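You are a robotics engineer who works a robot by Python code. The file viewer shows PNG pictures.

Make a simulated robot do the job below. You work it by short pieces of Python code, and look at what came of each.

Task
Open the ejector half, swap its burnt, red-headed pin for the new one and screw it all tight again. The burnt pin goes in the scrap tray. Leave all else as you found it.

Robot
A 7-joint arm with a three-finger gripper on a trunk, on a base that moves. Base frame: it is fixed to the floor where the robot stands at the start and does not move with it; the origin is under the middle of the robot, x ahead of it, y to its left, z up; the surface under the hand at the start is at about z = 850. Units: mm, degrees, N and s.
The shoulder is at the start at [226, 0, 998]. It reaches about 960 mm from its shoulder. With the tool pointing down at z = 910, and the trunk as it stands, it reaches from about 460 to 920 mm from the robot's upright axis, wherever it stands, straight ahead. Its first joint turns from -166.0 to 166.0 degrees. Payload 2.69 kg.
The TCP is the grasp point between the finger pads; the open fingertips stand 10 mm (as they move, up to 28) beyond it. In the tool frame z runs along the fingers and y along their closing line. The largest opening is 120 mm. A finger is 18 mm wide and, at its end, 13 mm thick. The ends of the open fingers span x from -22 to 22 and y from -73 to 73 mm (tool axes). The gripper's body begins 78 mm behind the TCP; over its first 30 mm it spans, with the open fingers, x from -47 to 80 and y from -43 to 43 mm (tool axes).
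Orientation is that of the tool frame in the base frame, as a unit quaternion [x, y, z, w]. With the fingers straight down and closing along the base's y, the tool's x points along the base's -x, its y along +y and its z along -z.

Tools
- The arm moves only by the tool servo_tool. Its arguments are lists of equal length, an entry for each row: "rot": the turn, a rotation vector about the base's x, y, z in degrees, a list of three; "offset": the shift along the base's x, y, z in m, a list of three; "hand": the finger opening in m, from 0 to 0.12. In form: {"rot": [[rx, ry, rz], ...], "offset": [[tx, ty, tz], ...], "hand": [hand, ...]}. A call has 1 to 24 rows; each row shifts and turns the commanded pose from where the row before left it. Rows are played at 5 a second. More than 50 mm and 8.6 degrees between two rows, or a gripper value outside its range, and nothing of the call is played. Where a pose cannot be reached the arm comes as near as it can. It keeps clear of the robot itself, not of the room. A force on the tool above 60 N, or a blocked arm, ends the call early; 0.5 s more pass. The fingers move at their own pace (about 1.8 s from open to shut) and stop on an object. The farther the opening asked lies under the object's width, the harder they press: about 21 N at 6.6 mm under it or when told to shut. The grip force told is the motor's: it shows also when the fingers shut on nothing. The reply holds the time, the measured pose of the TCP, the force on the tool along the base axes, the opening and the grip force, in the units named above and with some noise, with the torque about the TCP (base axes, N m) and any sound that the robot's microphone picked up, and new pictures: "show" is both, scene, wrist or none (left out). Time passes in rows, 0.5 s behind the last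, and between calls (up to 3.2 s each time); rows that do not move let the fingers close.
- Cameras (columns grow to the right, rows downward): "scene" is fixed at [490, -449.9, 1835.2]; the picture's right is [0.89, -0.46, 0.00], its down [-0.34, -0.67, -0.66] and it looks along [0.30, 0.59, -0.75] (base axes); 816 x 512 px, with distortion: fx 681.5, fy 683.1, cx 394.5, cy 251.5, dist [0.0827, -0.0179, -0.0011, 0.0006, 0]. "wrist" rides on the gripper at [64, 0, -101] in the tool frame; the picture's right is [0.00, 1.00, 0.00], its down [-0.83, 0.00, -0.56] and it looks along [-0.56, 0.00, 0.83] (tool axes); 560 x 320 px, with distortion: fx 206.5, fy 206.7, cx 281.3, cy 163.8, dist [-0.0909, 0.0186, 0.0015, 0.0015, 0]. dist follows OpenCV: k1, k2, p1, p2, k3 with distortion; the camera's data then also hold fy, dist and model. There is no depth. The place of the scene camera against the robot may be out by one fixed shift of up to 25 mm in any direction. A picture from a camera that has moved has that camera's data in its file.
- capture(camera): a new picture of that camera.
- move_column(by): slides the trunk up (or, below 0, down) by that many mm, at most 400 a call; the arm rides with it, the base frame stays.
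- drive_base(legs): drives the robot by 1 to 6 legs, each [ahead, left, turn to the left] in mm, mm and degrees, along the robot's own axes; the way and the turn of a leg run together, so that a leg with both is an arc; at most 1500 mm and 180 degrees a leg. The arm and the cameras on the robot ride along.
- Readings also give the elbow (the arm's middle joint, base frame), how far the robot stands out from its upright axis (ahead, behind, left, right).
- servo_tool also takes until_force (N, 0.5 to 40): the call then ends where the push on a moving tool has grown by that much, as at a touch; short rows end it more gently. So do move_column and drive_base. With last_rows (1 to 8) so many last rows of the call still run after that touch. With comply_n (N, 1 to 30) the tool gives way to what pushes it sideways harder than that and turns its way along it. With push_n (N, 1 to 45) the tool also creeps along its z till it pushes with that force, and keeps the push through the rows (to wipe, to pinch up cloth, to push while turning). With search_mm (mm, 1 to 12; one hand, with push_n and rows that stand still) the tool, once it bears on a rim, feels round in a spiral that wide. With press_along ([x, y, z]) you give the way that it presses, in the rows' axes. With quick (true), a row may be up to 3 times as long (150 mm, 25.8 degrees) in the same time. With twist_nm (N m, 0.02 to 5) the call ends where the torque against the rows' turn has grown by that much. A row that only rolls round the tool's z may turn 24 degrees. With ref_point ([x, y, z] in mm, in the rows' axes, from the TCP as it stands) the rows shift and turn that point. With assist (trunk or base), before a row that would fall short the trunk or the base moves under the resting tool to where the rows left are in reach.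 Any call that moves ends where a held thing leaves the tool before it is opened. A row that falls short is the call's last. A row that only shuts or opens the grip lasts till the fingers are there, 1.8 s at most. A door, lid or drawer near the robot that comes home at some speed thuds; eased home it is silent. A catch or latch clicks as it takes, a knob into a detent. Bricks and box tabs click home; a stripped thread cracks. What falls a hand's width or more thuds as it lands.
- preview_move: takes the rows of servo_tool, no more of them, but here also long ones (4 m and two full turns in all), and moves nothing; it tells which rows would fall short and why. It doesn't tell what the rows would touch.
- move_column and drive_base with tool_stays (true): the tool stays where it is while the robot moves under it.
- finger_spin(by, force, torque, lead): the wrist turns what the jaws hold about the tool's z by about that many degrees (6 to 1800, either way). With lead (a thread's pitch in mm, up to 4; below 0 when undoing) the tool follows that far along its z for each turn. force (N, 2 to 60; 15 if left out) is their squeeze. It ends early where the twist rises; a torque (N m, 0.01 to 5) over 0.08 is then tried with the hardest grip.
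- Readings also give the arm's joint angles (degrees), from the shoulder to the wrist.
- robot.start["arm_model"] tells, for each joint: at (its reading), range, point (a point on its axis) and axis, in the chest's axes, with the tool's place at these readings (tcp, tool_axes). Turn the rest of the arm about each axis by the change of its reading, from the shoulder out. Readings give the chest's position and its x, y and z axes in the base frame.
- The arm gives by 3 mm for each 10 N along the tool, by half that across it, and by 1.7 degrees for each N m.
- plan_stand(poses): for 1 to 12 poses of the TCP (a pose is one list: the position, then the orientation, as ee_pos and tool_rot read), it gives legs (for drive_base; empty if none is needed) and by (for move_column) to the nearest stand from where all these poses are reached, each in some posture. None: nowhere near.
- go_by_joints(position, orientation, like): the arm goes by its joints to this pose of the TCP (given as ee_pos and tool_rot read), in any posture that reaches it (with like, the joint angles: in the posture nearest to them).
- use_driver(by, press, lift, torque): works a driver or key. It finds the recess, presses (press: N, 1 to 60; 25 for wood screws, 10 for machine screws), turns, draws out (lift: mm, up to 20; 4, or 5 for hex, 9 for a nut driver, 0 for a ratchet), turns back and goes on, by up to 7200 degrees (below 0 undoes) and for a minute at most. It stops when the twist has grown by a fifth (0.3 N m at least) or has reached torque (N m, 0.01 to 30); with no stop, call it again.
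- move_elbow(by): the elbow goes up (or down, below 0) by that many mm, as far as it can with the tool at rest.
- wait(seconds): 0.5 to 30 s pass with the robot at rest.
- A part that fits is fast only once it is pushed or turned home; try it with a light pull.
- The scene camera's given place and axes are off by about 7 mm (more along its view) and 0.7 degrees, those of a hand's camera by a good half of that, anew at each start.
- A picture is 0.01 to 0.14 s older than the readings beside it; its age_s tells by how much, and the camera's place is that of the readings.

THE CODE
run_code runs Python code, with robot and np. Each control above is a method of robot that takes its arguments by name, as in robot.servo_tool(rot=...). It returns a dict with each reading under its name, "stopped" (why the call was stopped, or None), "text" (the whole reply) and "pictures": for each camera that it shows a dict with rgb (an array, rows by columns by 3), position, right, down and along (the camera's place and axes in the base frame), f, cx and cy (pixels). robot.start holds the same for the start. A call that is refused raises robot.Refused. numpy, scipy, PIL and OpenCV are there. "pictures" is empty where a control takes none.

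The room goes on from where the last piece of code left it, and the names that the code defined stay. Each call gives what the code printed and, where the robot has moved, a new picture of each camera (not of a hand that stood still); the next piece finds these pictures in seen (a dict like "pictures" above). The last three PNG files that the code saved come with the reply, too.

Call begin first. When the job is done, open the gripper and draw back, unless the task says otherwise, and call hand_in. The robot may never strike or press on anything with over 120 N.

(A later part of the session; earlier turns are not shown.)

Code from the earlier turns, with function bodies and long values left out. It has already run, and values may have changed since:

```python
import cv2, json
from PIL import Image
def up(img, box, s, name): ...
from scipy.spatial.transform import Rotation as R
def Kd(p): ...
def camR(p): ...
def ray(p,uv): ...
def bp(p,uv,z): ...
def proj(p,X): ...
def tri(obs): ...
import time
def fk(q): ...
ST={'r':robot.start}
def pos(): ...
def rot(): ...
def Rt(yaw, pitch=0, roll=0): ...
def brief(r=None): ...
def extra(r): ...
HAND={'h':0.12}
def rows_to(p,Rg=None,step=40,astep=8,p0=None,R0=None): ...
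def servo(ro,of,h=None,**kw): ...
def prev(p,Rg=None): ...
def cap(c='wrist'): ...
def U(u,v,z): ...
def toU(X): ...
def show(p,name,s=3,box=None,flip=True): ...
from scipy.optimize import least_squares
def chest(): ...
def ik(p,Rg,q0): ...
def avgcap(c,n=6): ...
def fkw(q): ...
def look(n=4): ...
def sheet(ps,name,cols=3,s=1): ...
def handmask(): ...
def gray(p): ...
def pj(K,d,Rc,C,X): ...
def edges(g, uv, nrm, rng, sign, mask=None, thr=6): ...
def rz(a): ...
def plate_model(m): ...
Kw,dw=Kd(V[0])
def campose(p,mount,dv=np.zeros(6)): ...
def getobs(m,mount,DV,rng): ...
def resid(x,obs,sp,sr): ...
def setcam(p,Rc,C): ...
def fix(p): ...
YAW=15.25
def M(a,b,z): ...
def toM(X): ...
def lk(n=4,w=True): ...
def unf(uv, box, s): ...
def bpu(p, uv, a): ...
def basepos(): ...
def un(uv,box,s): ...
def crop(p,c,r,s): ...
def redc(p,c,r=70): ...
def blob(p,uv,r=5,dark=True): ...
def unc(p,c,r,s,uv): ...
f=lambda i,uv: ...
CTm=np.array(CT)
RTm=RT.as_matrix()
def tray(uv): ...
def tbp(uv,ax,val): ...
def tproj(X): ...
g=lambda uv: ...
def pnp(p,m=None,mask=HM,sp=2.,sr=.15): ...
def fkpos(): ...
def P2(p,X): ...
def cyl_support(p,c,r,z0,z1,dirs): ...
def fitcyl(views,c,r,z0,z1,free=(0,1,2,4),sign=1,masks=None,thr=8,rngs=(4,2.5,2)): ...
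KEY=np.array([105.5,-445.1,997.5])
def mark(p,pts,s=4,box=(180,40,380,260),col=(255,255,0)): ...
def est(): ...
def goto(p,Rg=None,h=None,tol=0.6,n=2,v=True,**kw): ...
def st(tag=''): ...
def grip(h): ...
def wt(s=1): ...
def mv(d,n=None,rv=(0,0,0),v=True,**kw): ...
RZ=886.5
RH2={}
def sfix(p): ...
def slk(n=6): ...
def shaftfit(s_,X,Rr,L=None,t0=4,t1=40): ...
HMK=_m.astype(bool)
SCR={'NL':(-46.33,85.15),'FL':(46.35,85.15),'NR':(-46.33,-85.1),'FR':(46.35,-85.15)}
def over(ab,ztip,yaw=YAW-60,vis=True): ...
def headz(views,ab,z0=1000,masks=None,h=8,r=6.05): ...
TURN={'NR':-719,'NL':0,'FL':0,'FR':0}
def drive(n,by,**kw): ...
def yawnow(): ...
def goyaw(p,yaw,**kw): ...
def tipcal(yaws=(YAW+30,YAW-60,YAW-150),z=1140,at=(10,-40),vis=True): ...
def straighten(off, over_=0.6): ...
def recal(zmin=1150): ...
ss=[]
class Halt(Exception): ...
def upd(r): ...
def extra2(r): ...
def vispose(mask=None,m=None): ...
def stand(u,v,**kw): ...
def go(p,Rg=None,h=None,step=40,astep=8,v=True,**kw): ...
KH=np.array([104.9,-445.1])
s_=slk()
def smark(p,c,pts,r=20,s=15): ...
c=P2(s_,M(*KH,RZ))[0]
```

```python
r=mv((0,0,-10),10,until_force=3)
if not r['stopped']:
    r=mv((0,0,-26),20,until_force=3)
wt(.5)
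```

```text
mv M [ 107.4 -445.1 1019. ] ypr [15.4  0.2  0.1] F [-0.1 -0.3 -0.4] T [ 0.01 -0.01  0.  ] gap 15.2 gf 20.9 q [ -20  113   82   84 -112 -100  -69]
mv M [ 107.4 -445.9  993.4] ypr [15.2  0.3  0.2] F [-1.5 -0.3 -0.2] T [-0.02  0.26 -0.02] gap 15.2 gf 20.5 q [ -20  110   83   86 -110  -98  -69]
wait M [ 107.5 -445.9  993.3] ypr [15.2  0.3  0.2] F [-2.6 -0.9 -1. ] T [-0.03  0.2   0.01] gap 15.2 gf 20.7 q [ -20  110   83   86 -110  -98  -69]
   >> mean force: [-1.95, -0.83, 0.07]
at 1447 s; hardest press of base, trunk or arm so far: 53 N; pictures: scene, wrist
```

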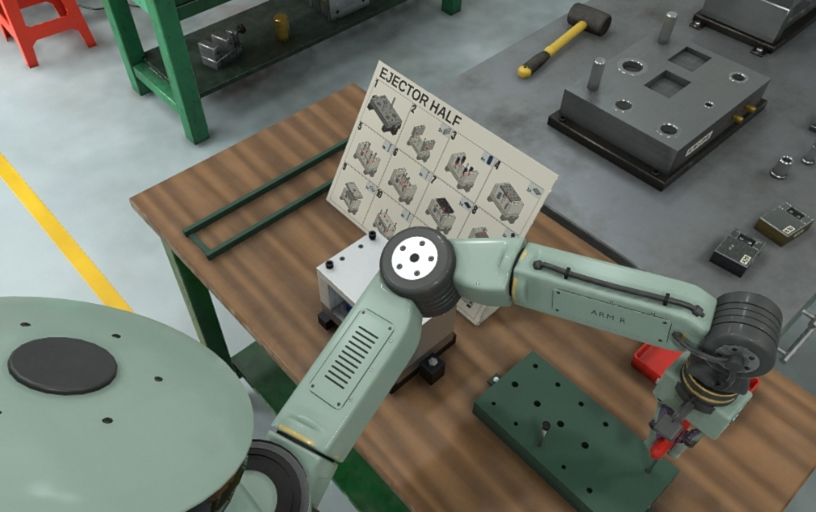

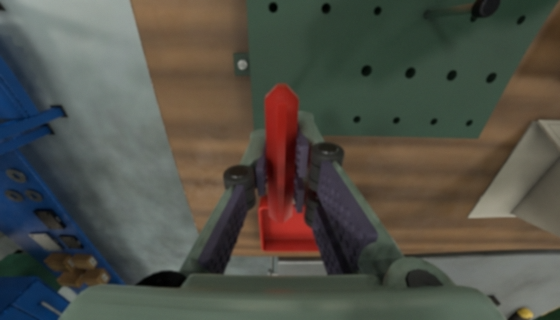

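```python
mv((-1.6,0.3,0)); r=mv((0,0,-4),8,until_force=2); wt(.5)
grip(0.04); k7=lk(); mv((0,0,60)); 
Image.fromarray(mark(k7,list(P2(k7,[M(KEY[0]+t,KEY[1]+s,KEY[2]) for t in (-45,-22,0,22,45) for s in (-8,0,8)])))).save('s1.png')
```

```text
mv M [ 107.  -444.7  993.1] ypr [15.3  0.1  0.2] F [ 0.2  0.1 -0.5] T [-0.05  0.   -0.03] gap 15.2 gf 21.0 q [ -20  111   84   87 -111  -97  -69]
mv M [ 106.6 -444.1  994. ] ypr [15.3 -0.   0.2] F [0.2 0.5 0.5] T [-0.01 -0.04 -0.01] gap 15.2 gf 20.6 q [ -21  111   83   87 -111  -97  -70]
   >> stopped in row 3: the force on the tool changed by as much as was asked; 
wait M [ 106.5 -444.1  994. ] ypr [15.3 -0.1  0.2] F [ 1.8 -0.2  0. ] T [-0.03 -0.17  0.02] gap 15.2 gf 21.5 q [ -21  111   83   87 -111  -97  -70]
   >> mean force: [0.33, 0.15, -1.31]
grip M [ 106.3 -444.   993.7] ypr [15.2 -0.1 -0. ] F [-0.7  0.3 -0.1] T [ 0.02 -0.03 -0.02] gap 40.6 gf 0.1 q [ -21  111   83   87 -111  -97  -70]
   >> mean force: [-0.04, 0.07, -0.56]
mv M [ 104.7 -445.  1054.8] ypr [15.4 -0.1  0.2] F [ 0.2  0.3 -0.1] T [-0.    0.03  0.  ] gap 40.6 gf 0.0 q [ -19  116   80   81 -114 -103  -68]
at 1452 s; hardest press of base, trunk or arm so far: 53 N; pictures: scene, wrist, s1.png
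```

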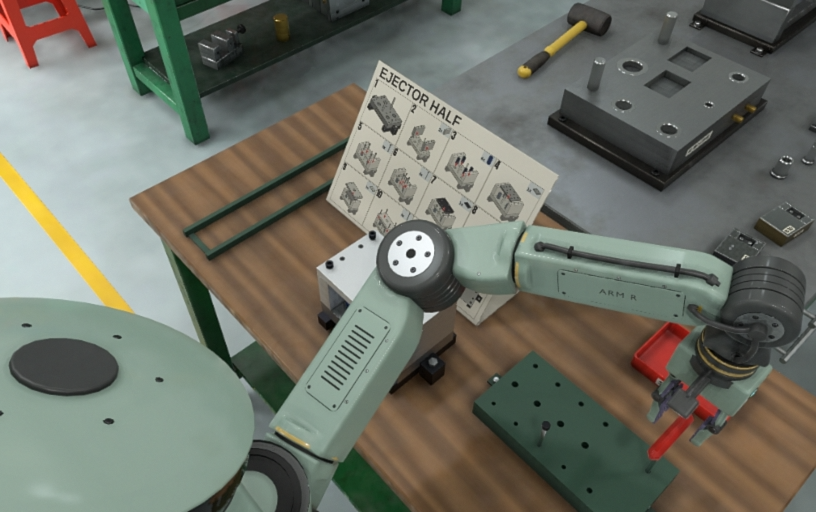

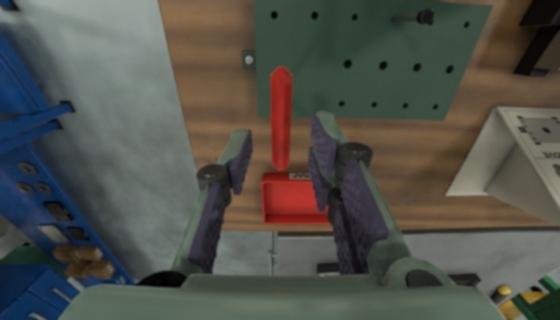

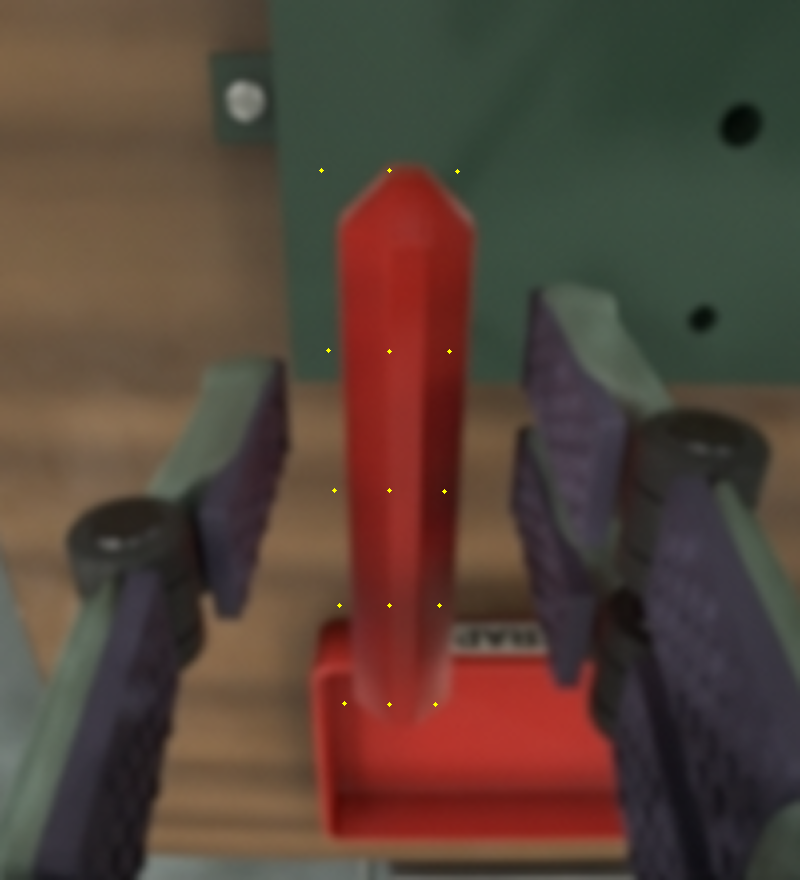

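```python
def maskfor(gap):
    # usable pixels for a given opening, from a coarse finger model
    m=np.ones((320,560),np.uint8); g2=gap/2; ze=np.interp(gap,[0,8,16,30,50,80,120],[24.5,26,27,27.5,27.5,22.5,10])
    def hull(P): cv2.fillConvexPoly(m,cv2.convexHull(tproj(P).astype(np.float32)).astype(np.int32),0)
    for sg,xs in ((-1,(-10,10)),(1,(-23,23))):
        hull([[x_,sg*(g2+y_),z_] for x_ in xs for (y_,z_) in ((-1.5,ze+1),(14,ze+1),(-1.5,ze-48),(24,ze-40))])
        hull([[x_*1.15,y_,z_] for x_ in xs for (y_,z_) in ((sg*(g2+2),ze-40),(sg*(g2+26),ze-40),(sg*14,-75),(sg*46,-75))])
    m[268:]=0
    return cv2.erode(m,np.ones((5,5),np.uint8)).astype(bool)
def plook(m=None):
    w_=lk(3); mk=maskfor(ST['r']['finger_gap']); wc,Xv,Rv=pnp(w_,m=m,mask=mk,sp=1.,sr=.1)
    if np.linalg.norm(Xv-est())>2.5: print('  (vision rejected)',Xv-est()); return w_,est(),rot(),mk
    return wc,Xv,Rv,mk
def fine(tgt,Rg,lookf=plook,tol=.5,n=3):
    for i in range(n+1):
        wc,Xv,Rv,mk=lookf(); d=tgt-Xv; rv=(Rg*Rv.inv()).as_rotvec(degrees=True)
        if (np.linalg.norm(d[:2])<tol and abs(d[2])<tol*1.6 and np.linalg.norm(rv)<.45) or i==n: break
        servo([rv if np.linalg.norm(rv)>.3 else rv*0],[d/1000])
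    print('  fine err',np.round(-toU(d),2),np.round(rv,2)); return wc,Xv,Rv,mk
go(M(0,-300,1090),Rt(YAW),0.028)
stand(130,-60)
go(M(*SCR['NR'],1050),Rt(YAW))
wc,Xv,Rv,mk=plook()
vis_=wc['rgb'].copy(); vis_[~mk]//=2
wc,Xv,Rv,mk=fine(M(SCR['NR'][0],SCR['NR'][1]-.7,1034),Rt(YAW))
sheet([vis_,wc['rgb']],'s1.png',2)
```

```text
go M [  -0.4 -299.3 1089.8] ypr [15.2 -0.1 -0.2] F [ 0.5 -0.   0.3] T [-0.01 -0.01 -0.03] gap 28.2 gf 0.1 q [ -49  115   61  108 -124 -106  -71]
base [127. -53.] M [ -74.3  -98.2 1090.4] ypr [15.2  0.1  0. ] F [ 0.5 -0.2  0.2] T [-0.03 -0.    0.01] gap 28.2 gf 0.1 q [ -49  115   62  108 -124 -106  -71]
go M [ -45.5  -84.5 1049.1] ypr [15.2  0.2  0. ] F [-0.3  0.3 -0.3] T [-0.01 -0.02 -0.04] gap 28.2 gf 0.0 q [ -49  111   66  108 -118 -105  -68]
  fine err [-0.42  0.23 -0.53] [ 0.09 -0.07  0.13]
at 1460 s; hardest press of base, trunk or arm so far: 53 N; pictures: scene, wrist, s1.png
```

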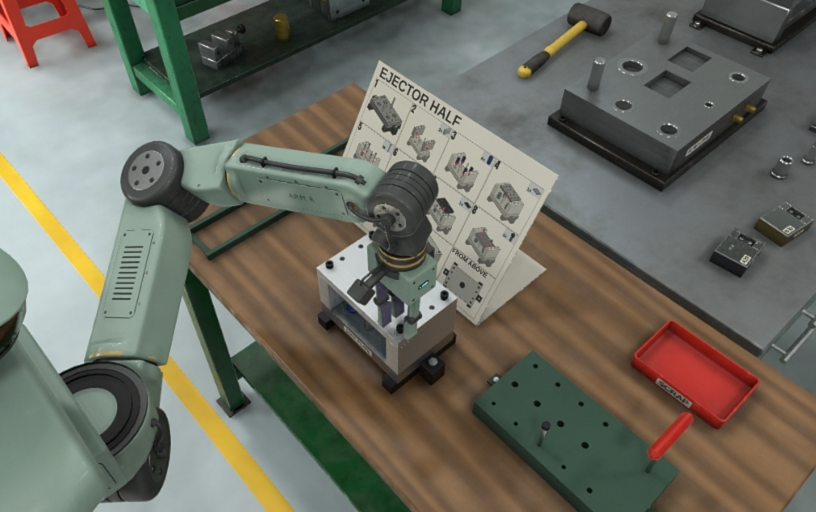

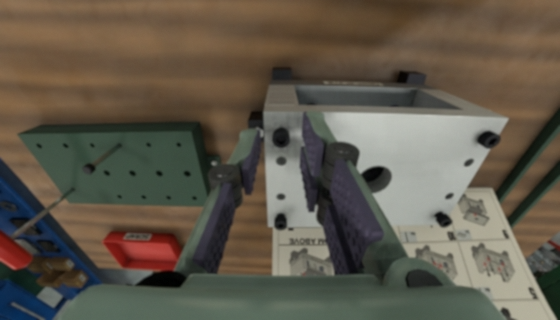

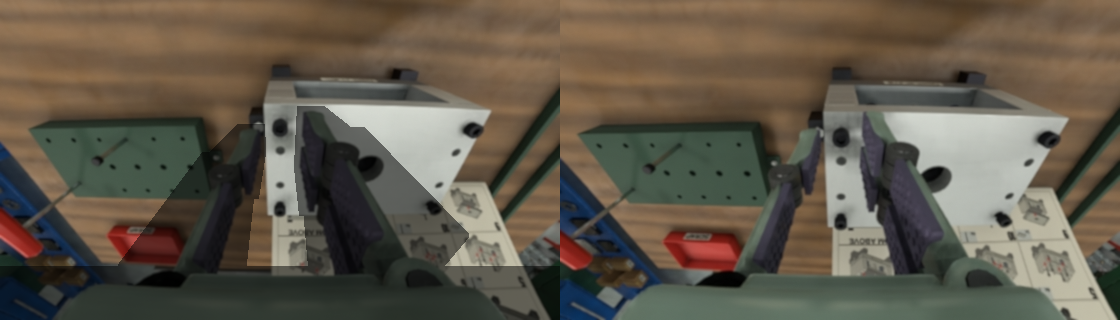

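```python
mv((0.3,0,-13.5),7,until_force=4); w1=lk(2)
grip(0.0); w2=lk(2)
r=mv((0,0,8),8,until_force=6); wt(.5); w3=lk(2)
sheet([crop(w,(281,150),50,5) for w in (w1,w2,w3)],'s1.png',3)
```

```text
mv M [ -45.7  -85.2 1019.8] ypr [15.2  0.1  0. ] F [-0.3 -0.1 -0.4] T [-0.02  0.01  0.03] gap 28.2 gf 0.1 q [ -50  109   69  111 -116 -102  -68]
grip M [ -45.7  -85.3 1019.9] ypr [15.2  0.1  0. ] F [0.3 0.  0.5] T [-0.02 -0.01 -0.02] gap 10.9 gf 21.0 q [ -50  109   69  111 -116 -102  -68]
   >> mean force: [0.05, -0.23, -0.11]
mv M [ -46.2  -85.2 1028. ] ypr [15.2  0.1  0. ] F [0.  0.9 0.1] T [-0.03  0.01  0.  ] gap 10.9 gf 20.7 q [ -49  110   68  110 -117 -102  -68]
wait M [ -45.9  -85.1 1028. ] ypr [15.2  0.1  0. ] F [-0.2 -0.3 -1.2] T [ 0.02 -0.01  0.02] gap 10.9 gf 21.3 q [ -49  110   68  110 -117 -102  -68]
   >> mean force: [0.14, -0.1, -0.67]
at 1467 s; hardest press of base, trunk or arm so far: 53 N; pictures: scene, wrist, s1.png
```

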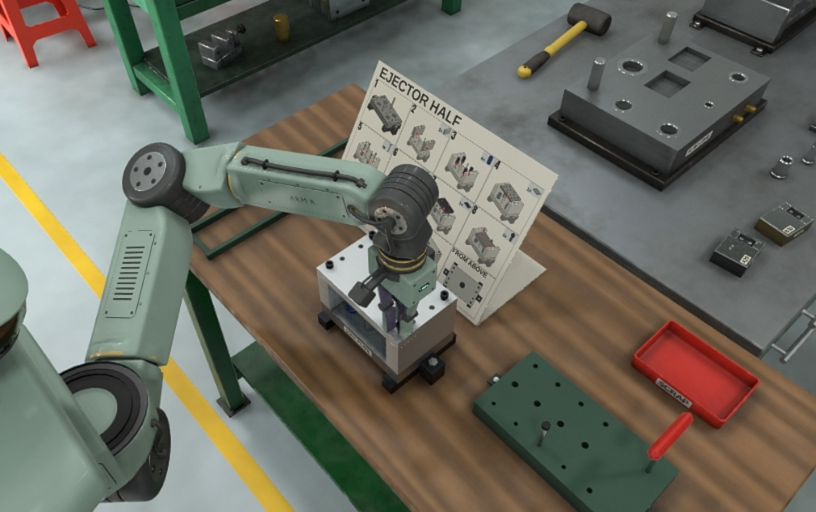

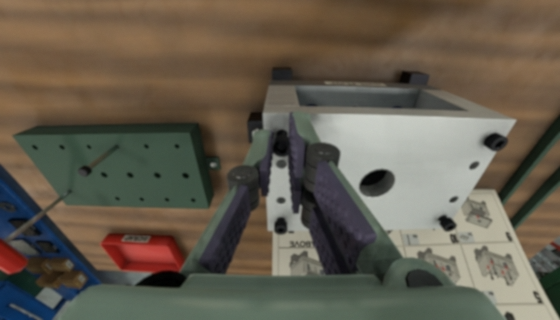

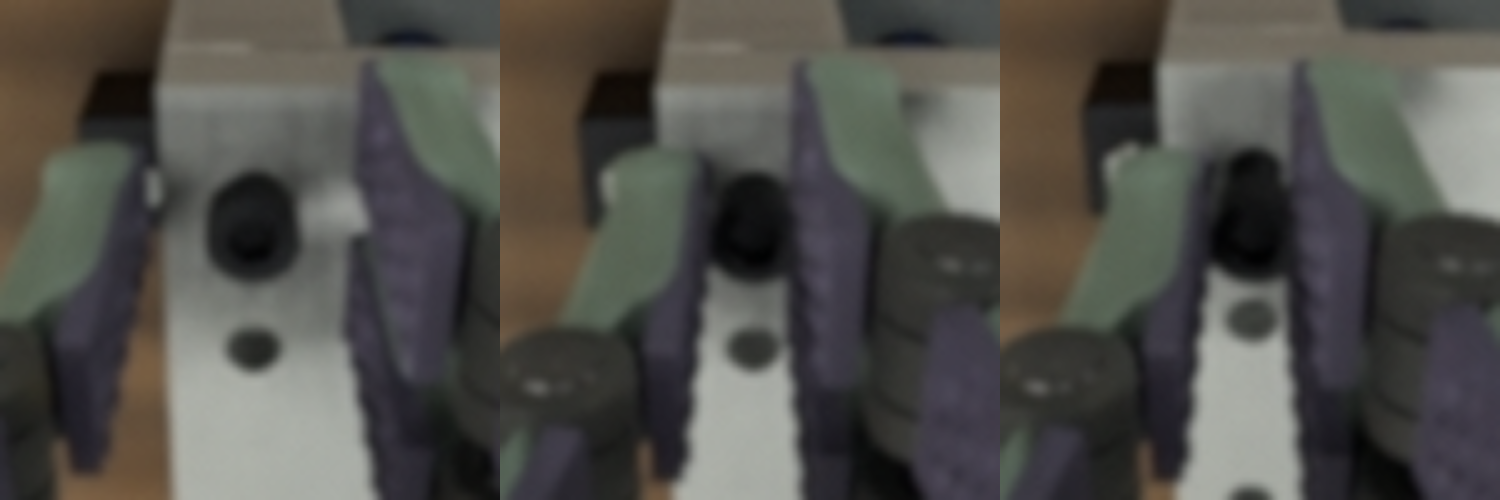

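```python
for i in range(2):
    r=mv((0,0,50),20,until_force=8)
    if r['stopped']: break
wt(.5); s_=slk(); w4=lk(w=False)
c=P2(s_,M(*SCR['NR'],1040))[0]
Image.fromarray(smark(s_,c,P2(s_,[M(*SCR['NR'],991.4+t) for t in range(0,120,10)]),45,10)).save('s1.png')
Image.fromarray(mark(w4,tproj([[0,.7,t] for t in range(20,130,10)]),6,(220,60,340,200))).save('s2.png')
```

```text
mv M [ -45.4  -86.  1079.5] ypr [15.2  0.1 -0.1] F [-0.   0.2 -0.3] T [ 0.   -0.03 -0.01] gap 10.9 gf 20.9 q [ -48  113   64  105 -120 -107  -67]
mv M [ -45.3  -85.6 1128.5] ypr [15.2  0.1  0. ] F [ 1.3 -0.8  0.4] T [ 0.01 -0.03  0.03] gap 10.9 gf 20.8 q [ -47  117   61   98 -123 -112  -65]
wait M [ -45.4  -85.9 1128.3] ypr [15.2  0.1  0. ] F [ 1.4 -0.1 -0.9] T [-0.01  0.03  0.  ] gap 10.9 gf 20.5 q [ -47  117   61   98 -123 -111  -65]
   >> mean force: [-0.27, -0.34, -0.29]
at 1476 s; hardest press of base, trunk or arm so far: 53 N; pictures: scene, wrist, s1.png, s2.png
```

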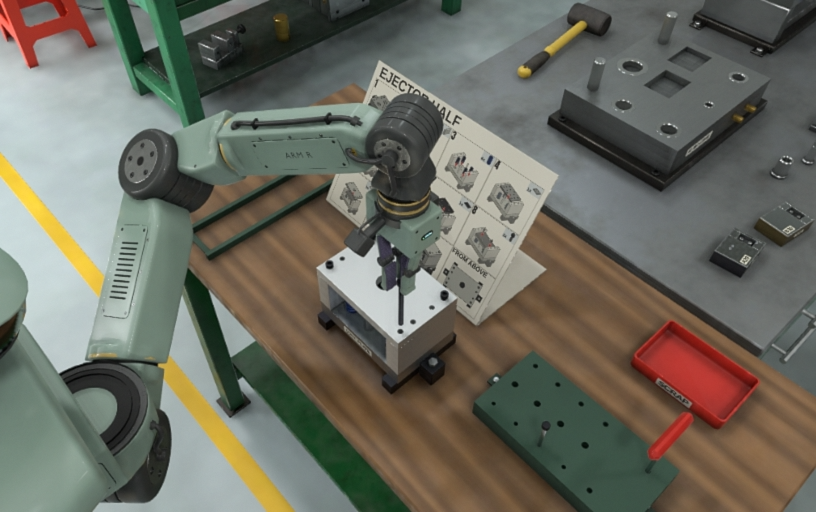

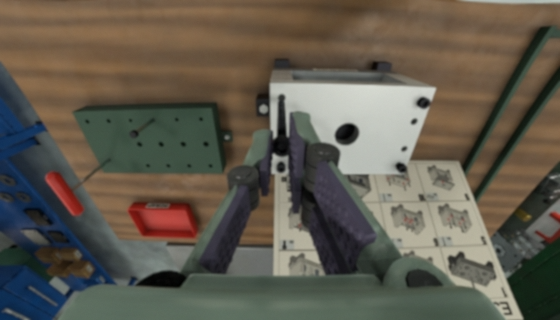

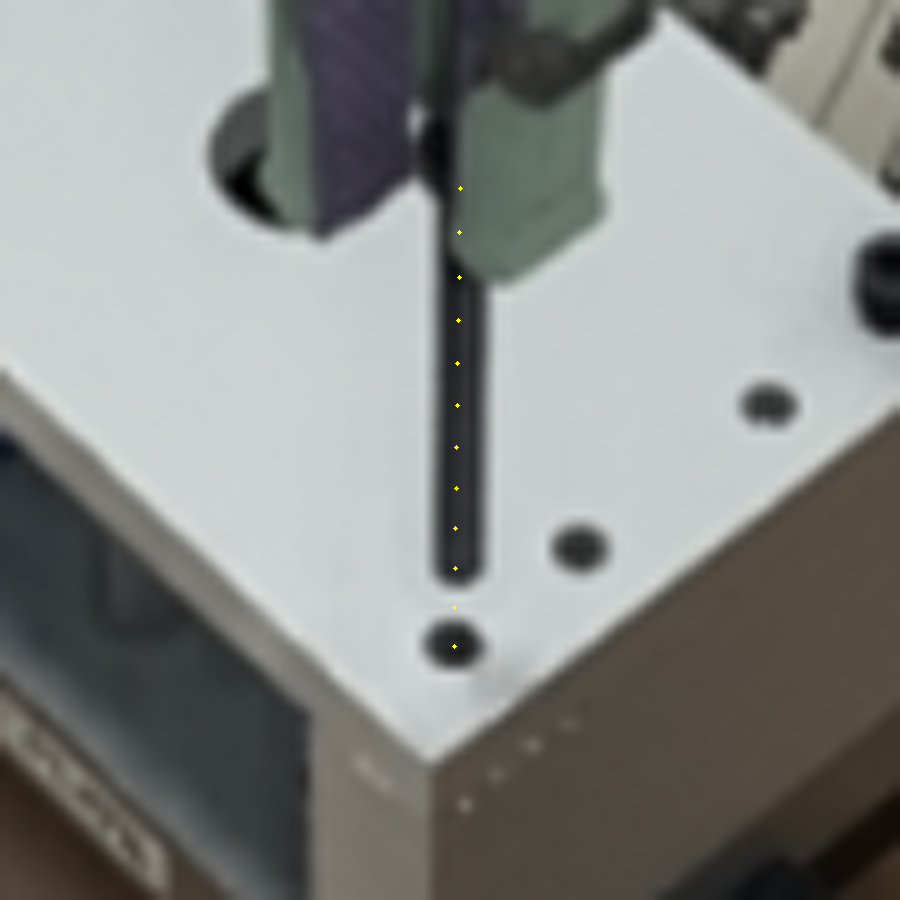

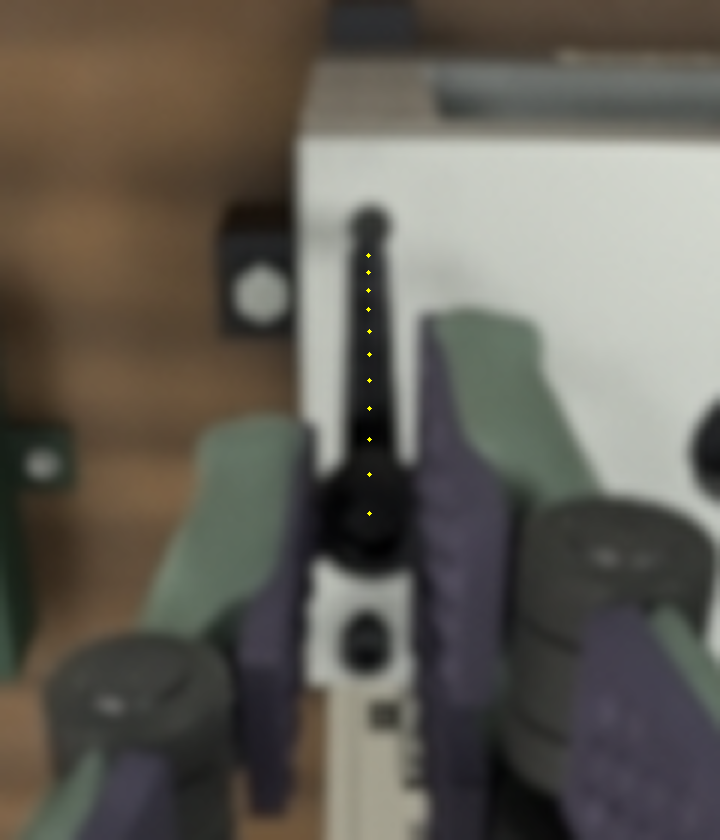

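```python
def rodtip(w,L,r,top=(0,.9,24),t0=(0,.9),span=45,sign=1,thr=5,v=True):
    gg=gray(w); top=np.array(top,float); x=np.array([t0[0],t0[1],r])
    def model(x):
        tip=np.array([x[0],x[1],L]); ax=(tip-top)/np.linalg.norm(tip-top); P=[];N=[]
        for t in np.linspace(3,span,12):
            c=tip-ax*t; n=np.cross(ax,c-CTm); n/=np.linalg.norm(n)
            for s in (-1,1): P.append(c+s*n*x[2]); N.append(s*n)
        n=np.cross(ax,tip-CTm); n/=np.linalg.norm(n); e=np.cross(n,ax); e*=np.sign(e[0])
        for th in np.radians(np.linspace(-45,45,7)):
            d=e*np.cos(th)+n*np.sin(th); P.append(tip+d*x[2]); N.append(d)
        return np.array(P),np.array(N)
    for rng in (3.5,2.5,2):
        P,N=model(x); uv=tproj(P); n=tproj(P+N*.1)-uv; n/=np.linalg.norm(n,axis=1)[:,None]
        E,ok=edges(gg,uv,n,rng,sign,None,thr)
        s=least_squares(lambda y:np.r_[np.sum((tproj(model(y)[0])-E)*n,1)[ok]/.2,(y[2]-r)/1,(y[0]-t0[0])/10],x,loss='soft_l1'); x=s.x
    if v: print('  rod tip',np.round(x,2),'n',ok[:24].sum(),ok[24:].sum(),'res',np.round(np.median(np.abs(s.fun))*.2,2))
    return np.array([x[0],x[1],L])
RH2['key']=np.array([*KH,RZ])
def rlook(skip=()):
    w_=lk(3); mk=maskfor(ST['r']['finger_gap']); mk[60:200,268:296]=False; P=[];E=[]
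    for n,X in RH2.items():
        if n in skip or n in FULL: continue
        uv=P2(w_,M(*X))[0]
        if not(10<uv[0]<550 and 10<uv[1]<265) or not mk[int(uv[1]),int(uv[0])]: continue
        rad=int(np.clip(206/np.linalg.norm(M(*X)-w_['position'])*5+3.5,5,12))
        b=blob(w_,uv,rad)
        if b is not None and np.linalg.norm(b-uv)<3: P.append(M(*X));E.append(b)
    if len(P)<3: print('  (few holes)'); return w_,est(),rot(),mk
    P=np.array(P);E=np.array(E)
    s=least_squares(lambda d:np.r_[((pj(Kw,dw,*campose(w_,np.zeros(6),d),P)-E)/.2).ravel(),d[:3]/.8,d[3:]/.08],np.zeros(6),loss='soft_l1')
    Rc,C=campose(w_,np.zeros(6),s.x); Rtool=Rc@RTm.T; Xv=C-Rtool@CTm
    if np.linalg.norm(Xv-est())>2.5: print('  (vision rejected)'); return w_,est(),rot(),mk
    return setcam(w_,Rc,C),Xv,R.from_matrix(Rtool),mk
FULL={'n3','key'}
def tipto(tgt,tip,Rg,lookf,tol=.45,n=4):
    go(tgt-Rg.apply(tip),Rg,step=20,v=False)
    for i in range(n+1):
        wc,Xv,Rv,mk=lookf(); d=tgt-(Xv+Rv.apply(tip)); rv=(Rg*Rv.inv()).as_rotvec(degrees=True)
        big=np.linalg.norm(rv[:2])>.45
        if (np.linalg.norm(d[:2])<tol and abs(d[2])<1.2 and not big) or i==n: break
        if big: servo([rv],[(tgt-Rg.apply(tip)-Xv)/1000])
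        else: servo([[0,0,0]],[d/1000])
    print('  tip err',np.round(-toU(d),2),np.round(rv,2),'tries',i); return wc,Xv,Rv
go(M(0,-45,1130),Rt(YAW)); w=lk(); tip=rodtip(w,117,3.6)
Image.fromarray(mark(w,tproj([tip]),6,(220,60,340,200))).save('s2.png')
go(M(20,-130,1132),Rt(YAW)); stand(190,-190)
h=RH2['m1']; go(M(h[0],h[1],1060),Rt(YAW))
wc,Xv,Rv=tipto(M(h[0],h[1],RZ+3),tip,Rt(YAW),rlook)
s_=slk(); c=P2(s_,M(*h))[0]
sheet([smark(s_,c,P2(s_,[M(h[0],h[1],RZ+t) for t in (0,3,10,20,30)])),smark(wc,P2(wc,M(*h))[0],P2(wc,[M(h[0],h[1],RZ+t) for t in (0,3,10,20,30)]))],'s1.png',2)
```

```text
go M [  -1.6  -43.8 1130.9] ypr [15.2  0.1  0. ] F [ 0.4  0.1 -1.3] T [ 0.05 -0.   -0.05] gap 10.9 gf 20.4 q [ -47  116   63   90 -118 -114  -56]
  rod tip [-0.3   0.66  3.48] n 24 7 res 0.06
go M [  21.7 -130.7 1130.5] ypr [15.2 -0.3  0.2] F [-0.6 -0.3 -0.6] T [-0.04 -0.06  0.02] gap 10.9 gf 20.5 q [ -33  118   69   82 -117 -112  -60]
base [ 191. -192.] M [  84.8 -266.2 1131. ] ypr [15.3 -0.1  0.1] F [ 0.5  0.2 -0.1] T [0.   0.01 0.01] gap 10.9 gf 21.6 q [ -33  118   69   82 -117 -112  -60]
go M [  70.7 -226.1 1061.3] ypr [15.3 -0.1  0.1] F [ 0.2  0.6 -0.7] T [ 0.02  0.   -0.01] gap 10.9 gf 20.8 q [ -43  111   69   96 -114 -107  -62]
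  tip err [-0.2   0.49 -0.87] [ 0.25 -0.05 -0.03] tries 4
at 1488 s; hardest press of base, trunk or arm so far: 53 N; pictures: scene, wrist, s2.png, s1.png
```

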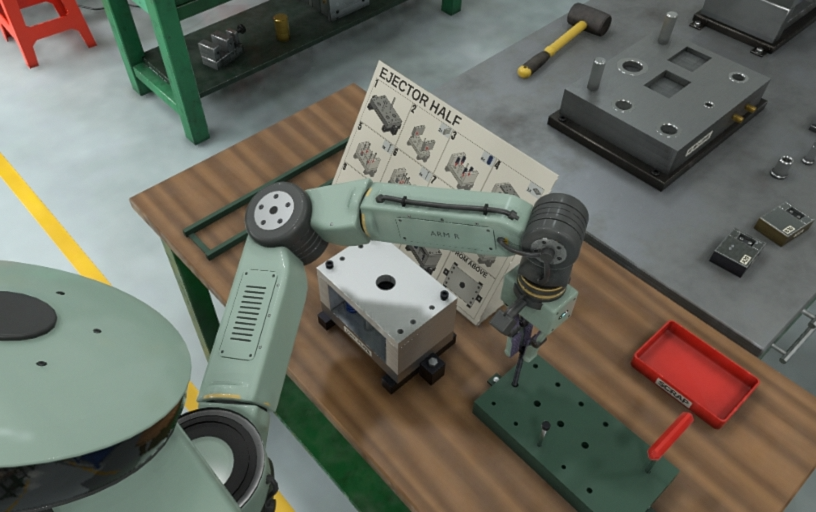

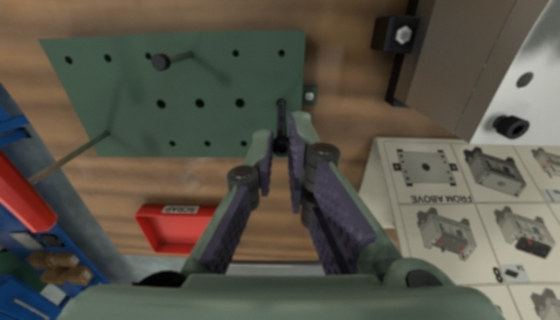

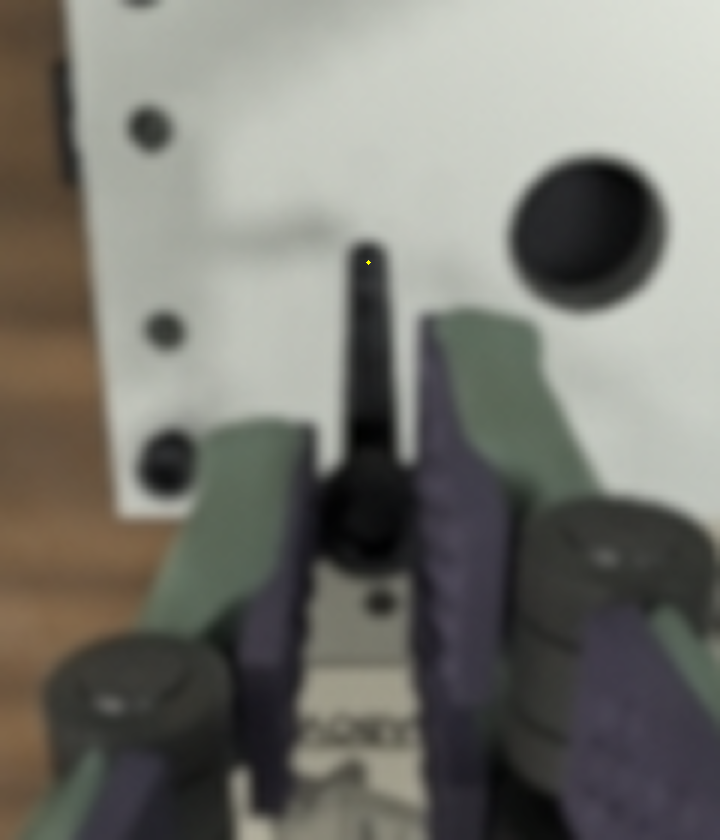

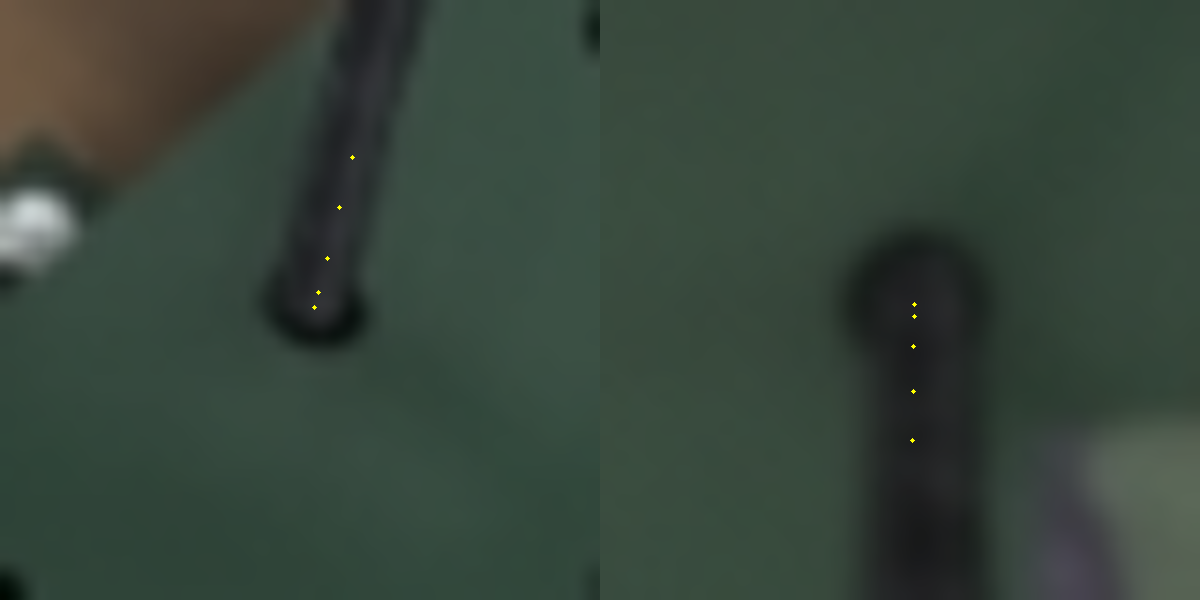

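```python
r=mv((0,0,-8),10,until_force=3)
if not r['stopped']: r=mv((0,0,-32),24,until_force=3)
wt(.5); print('tip z',est()[2]-117)
```

```text
mv M [  69.8 -227.5  998.4] ypr [15.4  0.2 -0.1] F [ 0.1 -0.7 -1.2] T [-0.02  0.01  0.03] gap 10.9 gf 21.3 q [ -44  106   73  103 -110 -102  -64]
mv M [  69.6 -227.5  975. ] ypr [15.4  0.2 -0.1] F [0.9 0.2 0.8] T [-0.03 -0.04 -0.02] gap 10.9 gf 21.1 q [ -45  105   75  104 -109 -100  -64]
   >> stopped in row 21: the force on the tool changed by as much as was asked; 
wait M [  69.6 -227.5  975. ] ypr [15.4  0.2 -0.1] F [0.5 0.1 0.2] T [ 0.02  0.   -0.01] gap 10.9 gf 21.3 q [ -45  105   75  104 -109 -100  -64]
   >> mean force: [0.1, 0.08, 0.16]
tip z 858.0358352408019
at 1496 s; hardest press of base, trunk or arm so far: 53 N; pictures: scene, wrist
```

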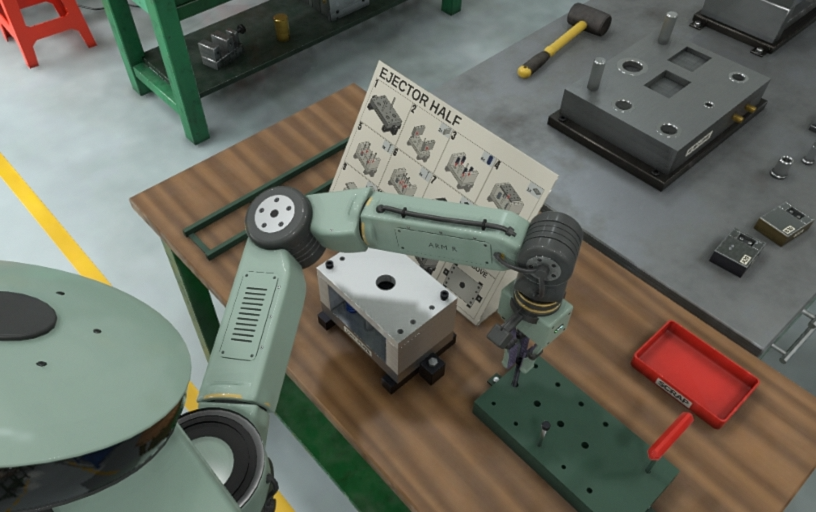

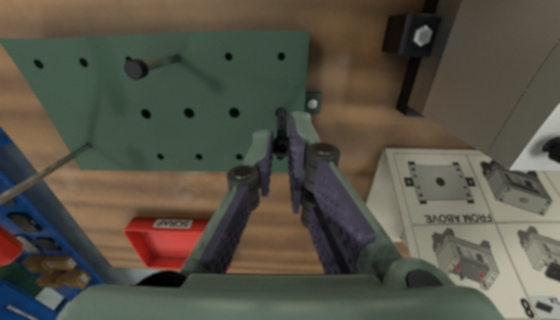

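```python
def release(h=0.026,up=40):
    grip(h); mv((0,0,up))
release(); FULL.add('m1'); PARK={'NR':'m1'}
def pull_long(n):
    p=toM(est()); go(M(p[0],p[1],max(p[2],1075)),Rt(YAW),0.028,v=False)
    go(M(20,-150,1075),Rt(YAW),v=False)
    stand(130,-50 if n[1]=='R' else 60)
    go(M(*SCR[n],1060),Rt(YAW),v=False)
    fine(M(SCR[n][0],SCR[n][1]-.7,1036),Rt(YAW))
    r=mv((0,0,1020.2-1036),8,until_force=4)
    if r['stopped']: raise Halt()
    grip(0.0)
    if not 9.5<ST['r']['finger_gap']<13: raise Halt()
def draw_long():
    r=mv((0,0,8),8,until_force=6)
    if r['stopped']: return False
    for i in range(2):
        r=mv((0,0,50),20,until_force=8,v=False)
        if r['stopped']: st(); raise Halt()
    return True
def park_long(n,hn,L=117):
    go(M(0,50*np.sign(SCR[n][1]),1131),Rt(YAW),v=False); w=lk(); tip=rodtip(w,L,3.5)
    if abs(tip[0])>5 or abs(tip[1])>5: raise Halt()
    go(M(20,-130 if n[1]=='R' else -40,1135),Rt(YAW),v=False); stand(190,-190)
    h=RH2[hn]; go(M(h[0],h[1],1135),Rt(YAW),v=False); go(M(h[0],h[1],1030),Rt(YAW),v=False)
    wc,Xv,Rv=tipto(M(h[0],h[1],RZ+4),tip,Rt(YAW),rlook)
    r=mv((0,0,-9),10,until_force=3)
    if r['stopped']: raise Halt()
    r=mv((0,0,-30),24,until_force=3); zt=est()[2]-L; print('tip z',zt)
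    if zt>862: raise Halt()
    release(); FULL.add(hn); PARK[n]=hn
pull_long('FR')
if draw_long(): park_long('FR','m2')
```

```text
grip M [  69.6 -227.5  975. ] ypr [15.4  0.2 -0.1] F [0.4 0.1 0.4] T [-0.02  0.03 -0.02] gap 26.3 gf 0.1 q [ -45  105   75  104 -109 -100  -64]
   >> mean force: [-0.21, 0.17, 0.55]
mv M [  69.4 -227.8 1014.9] ypr [15.4  0.2 -0.1] F [ 0.8  0.7 -0.7] T [-0.01 -0.02 -0.02] gap 26.3 gf 0.1 q [ -44  108   72  101 -112 -103  -63]
base [129. -51.] M [ -41.7   -9.6 1074.5] ypr [15.3 -0.2  0.1] F [0.3 0.  0.5] T [-0.04  0.02 -0.05] gap 28.0 gf 0.0 q [ -57  109   61  106 -118 -110  -60]
  fine err [0.41 0.12 0.55] [0.04 0.02 0.13]
mv M [  45.2  -84.8 1020.7] ypr [15.2 -0.1 -0.1] F [-0.2  1.   0.8] T [0.03 0.02 0.02] gap 28.0 gf 0.1 q [ -40  108   74   93 -109 -104  -58]
grip M [  45.1  -85.4 1020.2] ypr [15.2 -0.1 -0. ] F [ 0.8 -1.8 -1. ] T [ 0.04 -0.02 -0.03] gap 11.4 gf 21.2 q [ -40  108   74   93 -109 -104  -58]
   >> mean force: [0.78, -1.22, 0.02]
mv M [  45.   -84.9 1028.9] ypr [15.2 -0.1 -0.1] F [-0.  -0.4  0.3] T [-0.01 -0.02 -0.03] gap 11.4 gf 20.8 q [ -40  108   73   92 -110 -105  -58]
  rod tip [ 0.03 -1.43  3.44] n 24 7 res 0.04
base [ 190. -186.] M [  80.4 -268.6 1134. ] ypr [14.9  0.3  0.2] F [ 0.3 -0.1 -0.2] T [0.01 0.04 0.02] gap 11.4 gf 21.0 q [ -33  118   69   82 -118 -113  -60]
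  tip err [-0.1  -0.98  0.34] [-0.1   0.13 -0.05] tries 4
mv M [  69.1 -271.6  999. ] ypr [15.3 -0.   0.2] F [ 0.3  0.1 -0.8] T [-0.01 -0.04  0.  ] gap 11.4 gf 21.0 q [ -38  108   75  101 -110 -101  -68]
mv M [  69.4 -270.9  975.7] ypr [15.3 -0.1  0.2] F [ 0.2 -0.5  0.6] T [ 0.01 -0.04  0.01] gap 11.4 gf 21.0 q [ -38  106   77  103 -109  -99  -68]
   >> stopped in row 21: the force on the tool changed by as much as was asked; 
tip z 858.666052305371
grip M [  69.5 -270.9  975.7] ypr [15.3 -0.1  0.2] F [ 0.   0.4 -0.6] T [-0.   -0.01  0.02] gap 26.6 gf 0.1 q [ -38  106   77  103 -109  -99  -68]
   >> mean force: [0.13, -0.02, 0.12]
mv M [  69.4 -271.5 1016.4] ypr [15.3 -0.   0.2] F [0.4 0.5 0.5] T [-0.04  0.01  0.  ] gap 26.6 gf 0.1 q [ -38  109   73   99 -112 -102  -67]
at 1543 s; hardest press of base, trunk or arm so far: 53 N; pictures: scene, wrist
```

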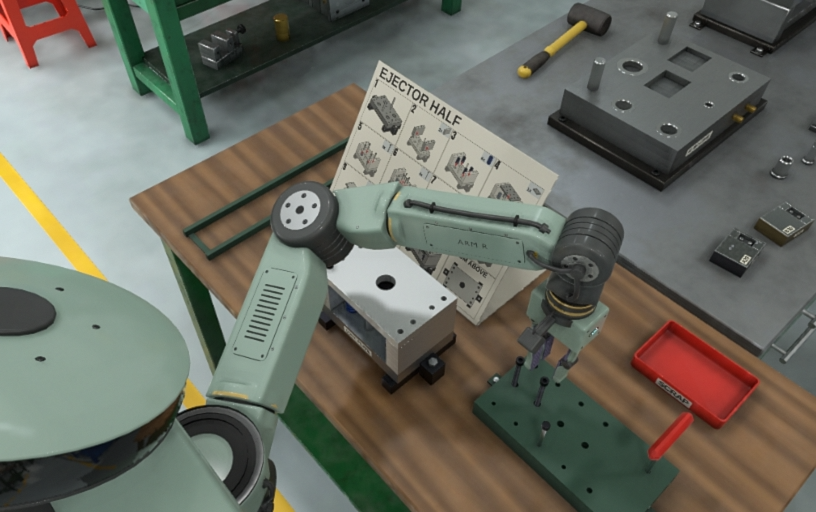

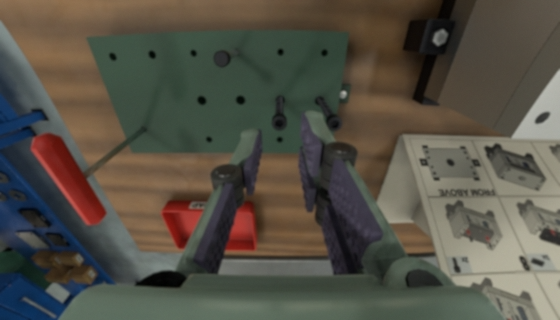

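```python
pull_long('FL')
if draw_long(): park_long('FL','m3')
```

```text
base [129.  54.] M [ -38.7   93.4 1074.9] ypr [15.1 -0.1  0.1] F [-0.8 -0.3  0.1] T [-0.01  0.   -0.01] gap 28.6 gf 0.1 q [ -56  109   61  106 -118 -110  -60]
  fine err [-0.09 -0.14  0.35] [-0.1   0.06  0.16]
mv M [  47.2   83.3 1019.4] ypr [15.1 -0.1  0.1] F [1.  0.7 0.1] T [-0.01 -0.03  0.01] gap 28.6 gf 0.0 q [ -49  108   73   95 -110 -104  -52]
grip M [  47.    83.1 1019.3] ypr [15.1  0.   0. ] F [-0.9 -1.8 -0.5] T [-0.03 -0.    0.03] gap 11.6 gf 21.1 q [ -49  108   73   95 -110 -104  -52]
   >> mean force: [-0.24, -1.47, 0.04]
mv M [  46.7   84.2 1028.4] ypr [15.1  0.   0. ] F [ 0.1 -0.   0.5] T [ 0.02 -0.01  0.01] gap 11.6 gf 20.6 q [ -49  109   73   94 -111 -104  -51]
  rod tip [ 0.21 -0.15  3.46] n 24 7 res 0.03
base [ 189. -181.] M [  81.2 -278.9 1134.7] ypr [15.3  0.2  0. ] F [ 0.2 -0.1  0.8] T [ 0.01 -0.    0.01] gap 11.6 gf 20.8 q [ -32  120   71   81 -119 -111  -61]
  tip err [ 0.16 -0.16  0.17] [-0.11 -0.09  0.03] tries 4
mv M [  69.2 -317.7  998.7] ypr [15.3 -0.   0.1] F [ 0.  -0.2  0.2] T [ 0.02 -0.01  0.02] gap 11.6 gf 21.0 q [ -31  112   79   97 -113  -97  -70]
mv M [  69.9 -316.9  974.7] ypr [15.2 -0.   0.1] F [-0.3 -0.   0.7] T [0.   0.   0.02] gap 11.6 gf 21.2 q [ -31  110   81   99 -111  -96  -71]
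   >> stopped in row 22: the force on the tool changed by as much as was asked; 
tip z 857.684438368934
grip M [  69.9 -316.9  974.7] ypr [15.2 -0.   0.1] F [ 0.5 -0.4 -0.4] T [ 0.04 -0.    0.02] gap 25.6 gf 0.0 q [ -31  110   81   99 -111  -96  -71]
   >> mean force: [0.34, 0.04, -0.2]
mv M [  69.3 -316.2 1014.6] ypr [15.2  0.1  0. ] F [-0.5 -0.1 -0.8] T [-0.01  0.03  0.  ] gap 25.6 gf 0.0 q [ -31  112   77   96 -113 -100  -70]
at 1588 s; hardest press of base, trunk or arm so far: 53 N; pictures: scene, wrist
```

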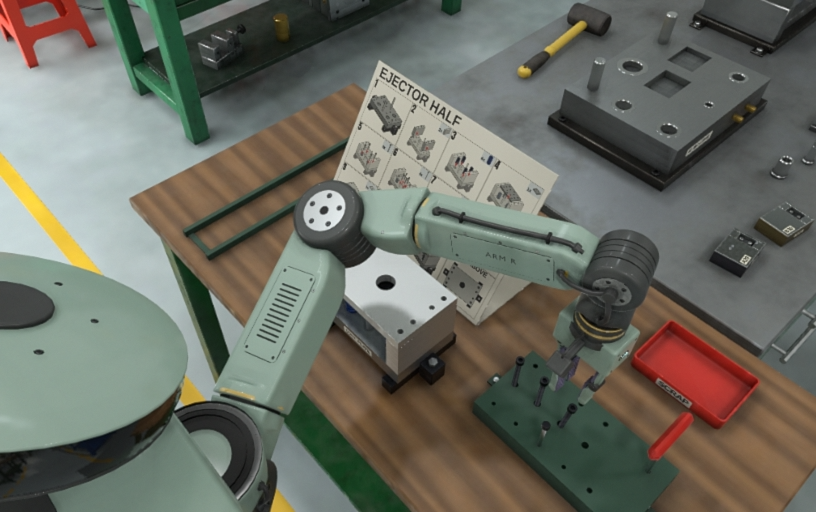

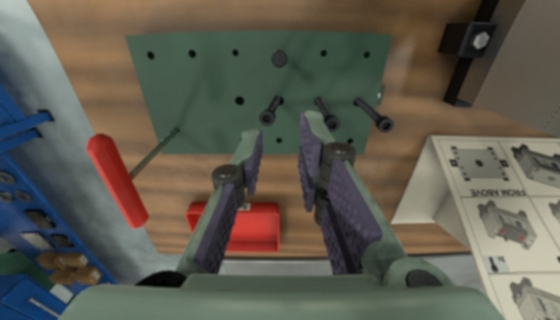

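```python
n='NL'
p=toM(est()); go(M(p[0],p[1],1075),Rt(YAW),0.024,v=False); go(M(20,-150,1075),Rt(YAW),v=False)
stand(115,110)
goyaw(M(*SCR[n],1060),YAW-60)
fine(M(SCR[n][0],SCR[n][1],1034),Rt(YAW-60))
r=mv((0,0,1020.0-1034),8,until_force=4)
w1=lk(2); t0=time.time()
r=upd(robot.finger_spin(by=-540,force=15,lead=-1.25)); st('spin'); extra2(r); print(time.time()-t0)
w2=lk(2)
sheet([crop(w,(281,150),50,5) for w in (w1,w2)],'s1.png',2)
```

```text
base [114. 109.] M [ -54.   146.6 1074.2] ypr [15.4  0.1  0.1] F [ 0.1 -0.7 -1. ] T [ 0.02  0.   -0.03] gap 23.3 gf 0.1 q [ -57  111   63  106 -119 -108  -59]
go M [ -46.6   86.2 1060.6] ypr [-45.    0.    0.1] F [-0.7 -0.   0. ] T [ 0.    0.   -0.03] gap 23.3 gf 0.0 q [ -47  109   64  105 -116 -108   -7]
  fine err [ 0.37 -0.91 -0.34] [-0.09  0.09 -0.01]
mv M [ -46.    82.5 1019.4] ypr [-44.8   0.1   0.2] F [ 1.2 -0.8  2.9] T [-0.06  0.03 -0.03] gap 23.3 gf 0.1 q [ -48  106   67  109 -113 -105   -8]
spin M [ -47.2   83.5 1022.4] ypr [-44.3  -0.2  -0.3] F [-0.6 -0.2 -0.2] T [-0.01 -0.01 -0.03] gap 19.4 gf 0.1 q [ -44   99   62  109 -109 -113  -12]
   >> mean force: [0.02, 0.07, 0.02] | fingers rolled: -540.0 | strokes: 5
34.28595209121704
at 1645 s; hardest press of base, trunk or arm so far: 53 N; pictures: scene, wrist, s1.png
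```

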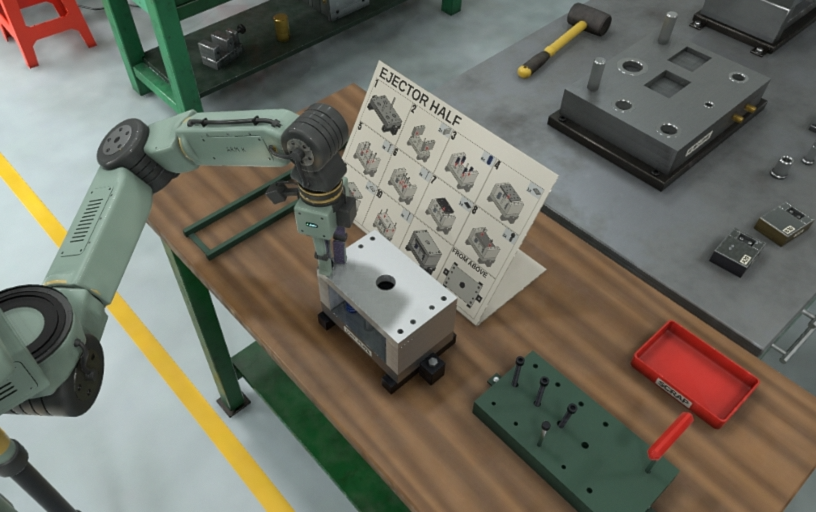

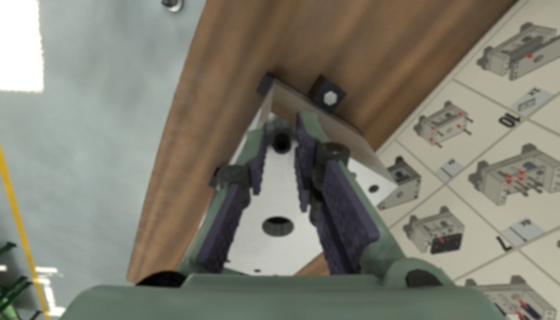

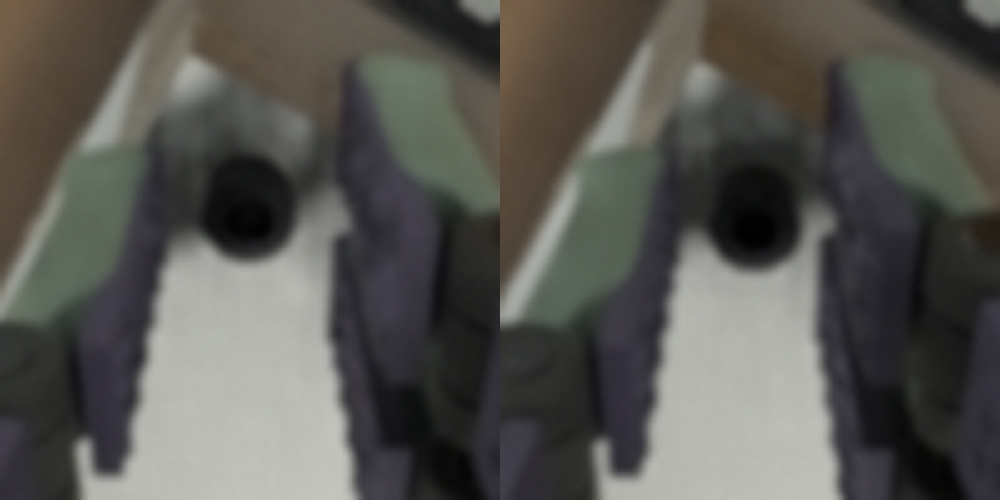

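```python
HAND['h']=0.0194
r=upd(robot.finger_spin(by=-1100,force=15,lead=-1.25)); st('spin'); extra2(r)
w2=lk(2)
sheet([crop(w,(281,150),50,5) for w in (w1,w2)],'s1.png',2)
```

```text
spin M [ -46.4   83.4 1028.8] ypr [106.2   0.3  -0. ] F [-0.6 -0.2  0.4] T [ 0.02 -0.01 -0.02] gap 11.6 gf 20.7 q [ -51  115   72  108 -120  -98 -155]
   >> fingers rolled: -690.0 | strokes: 5 | stopped: it has come off its thread and is still held
at 1690 s; hardest press of base, trunk or arm so far: 53 N; pictures: scene, wrist, s1.png
```

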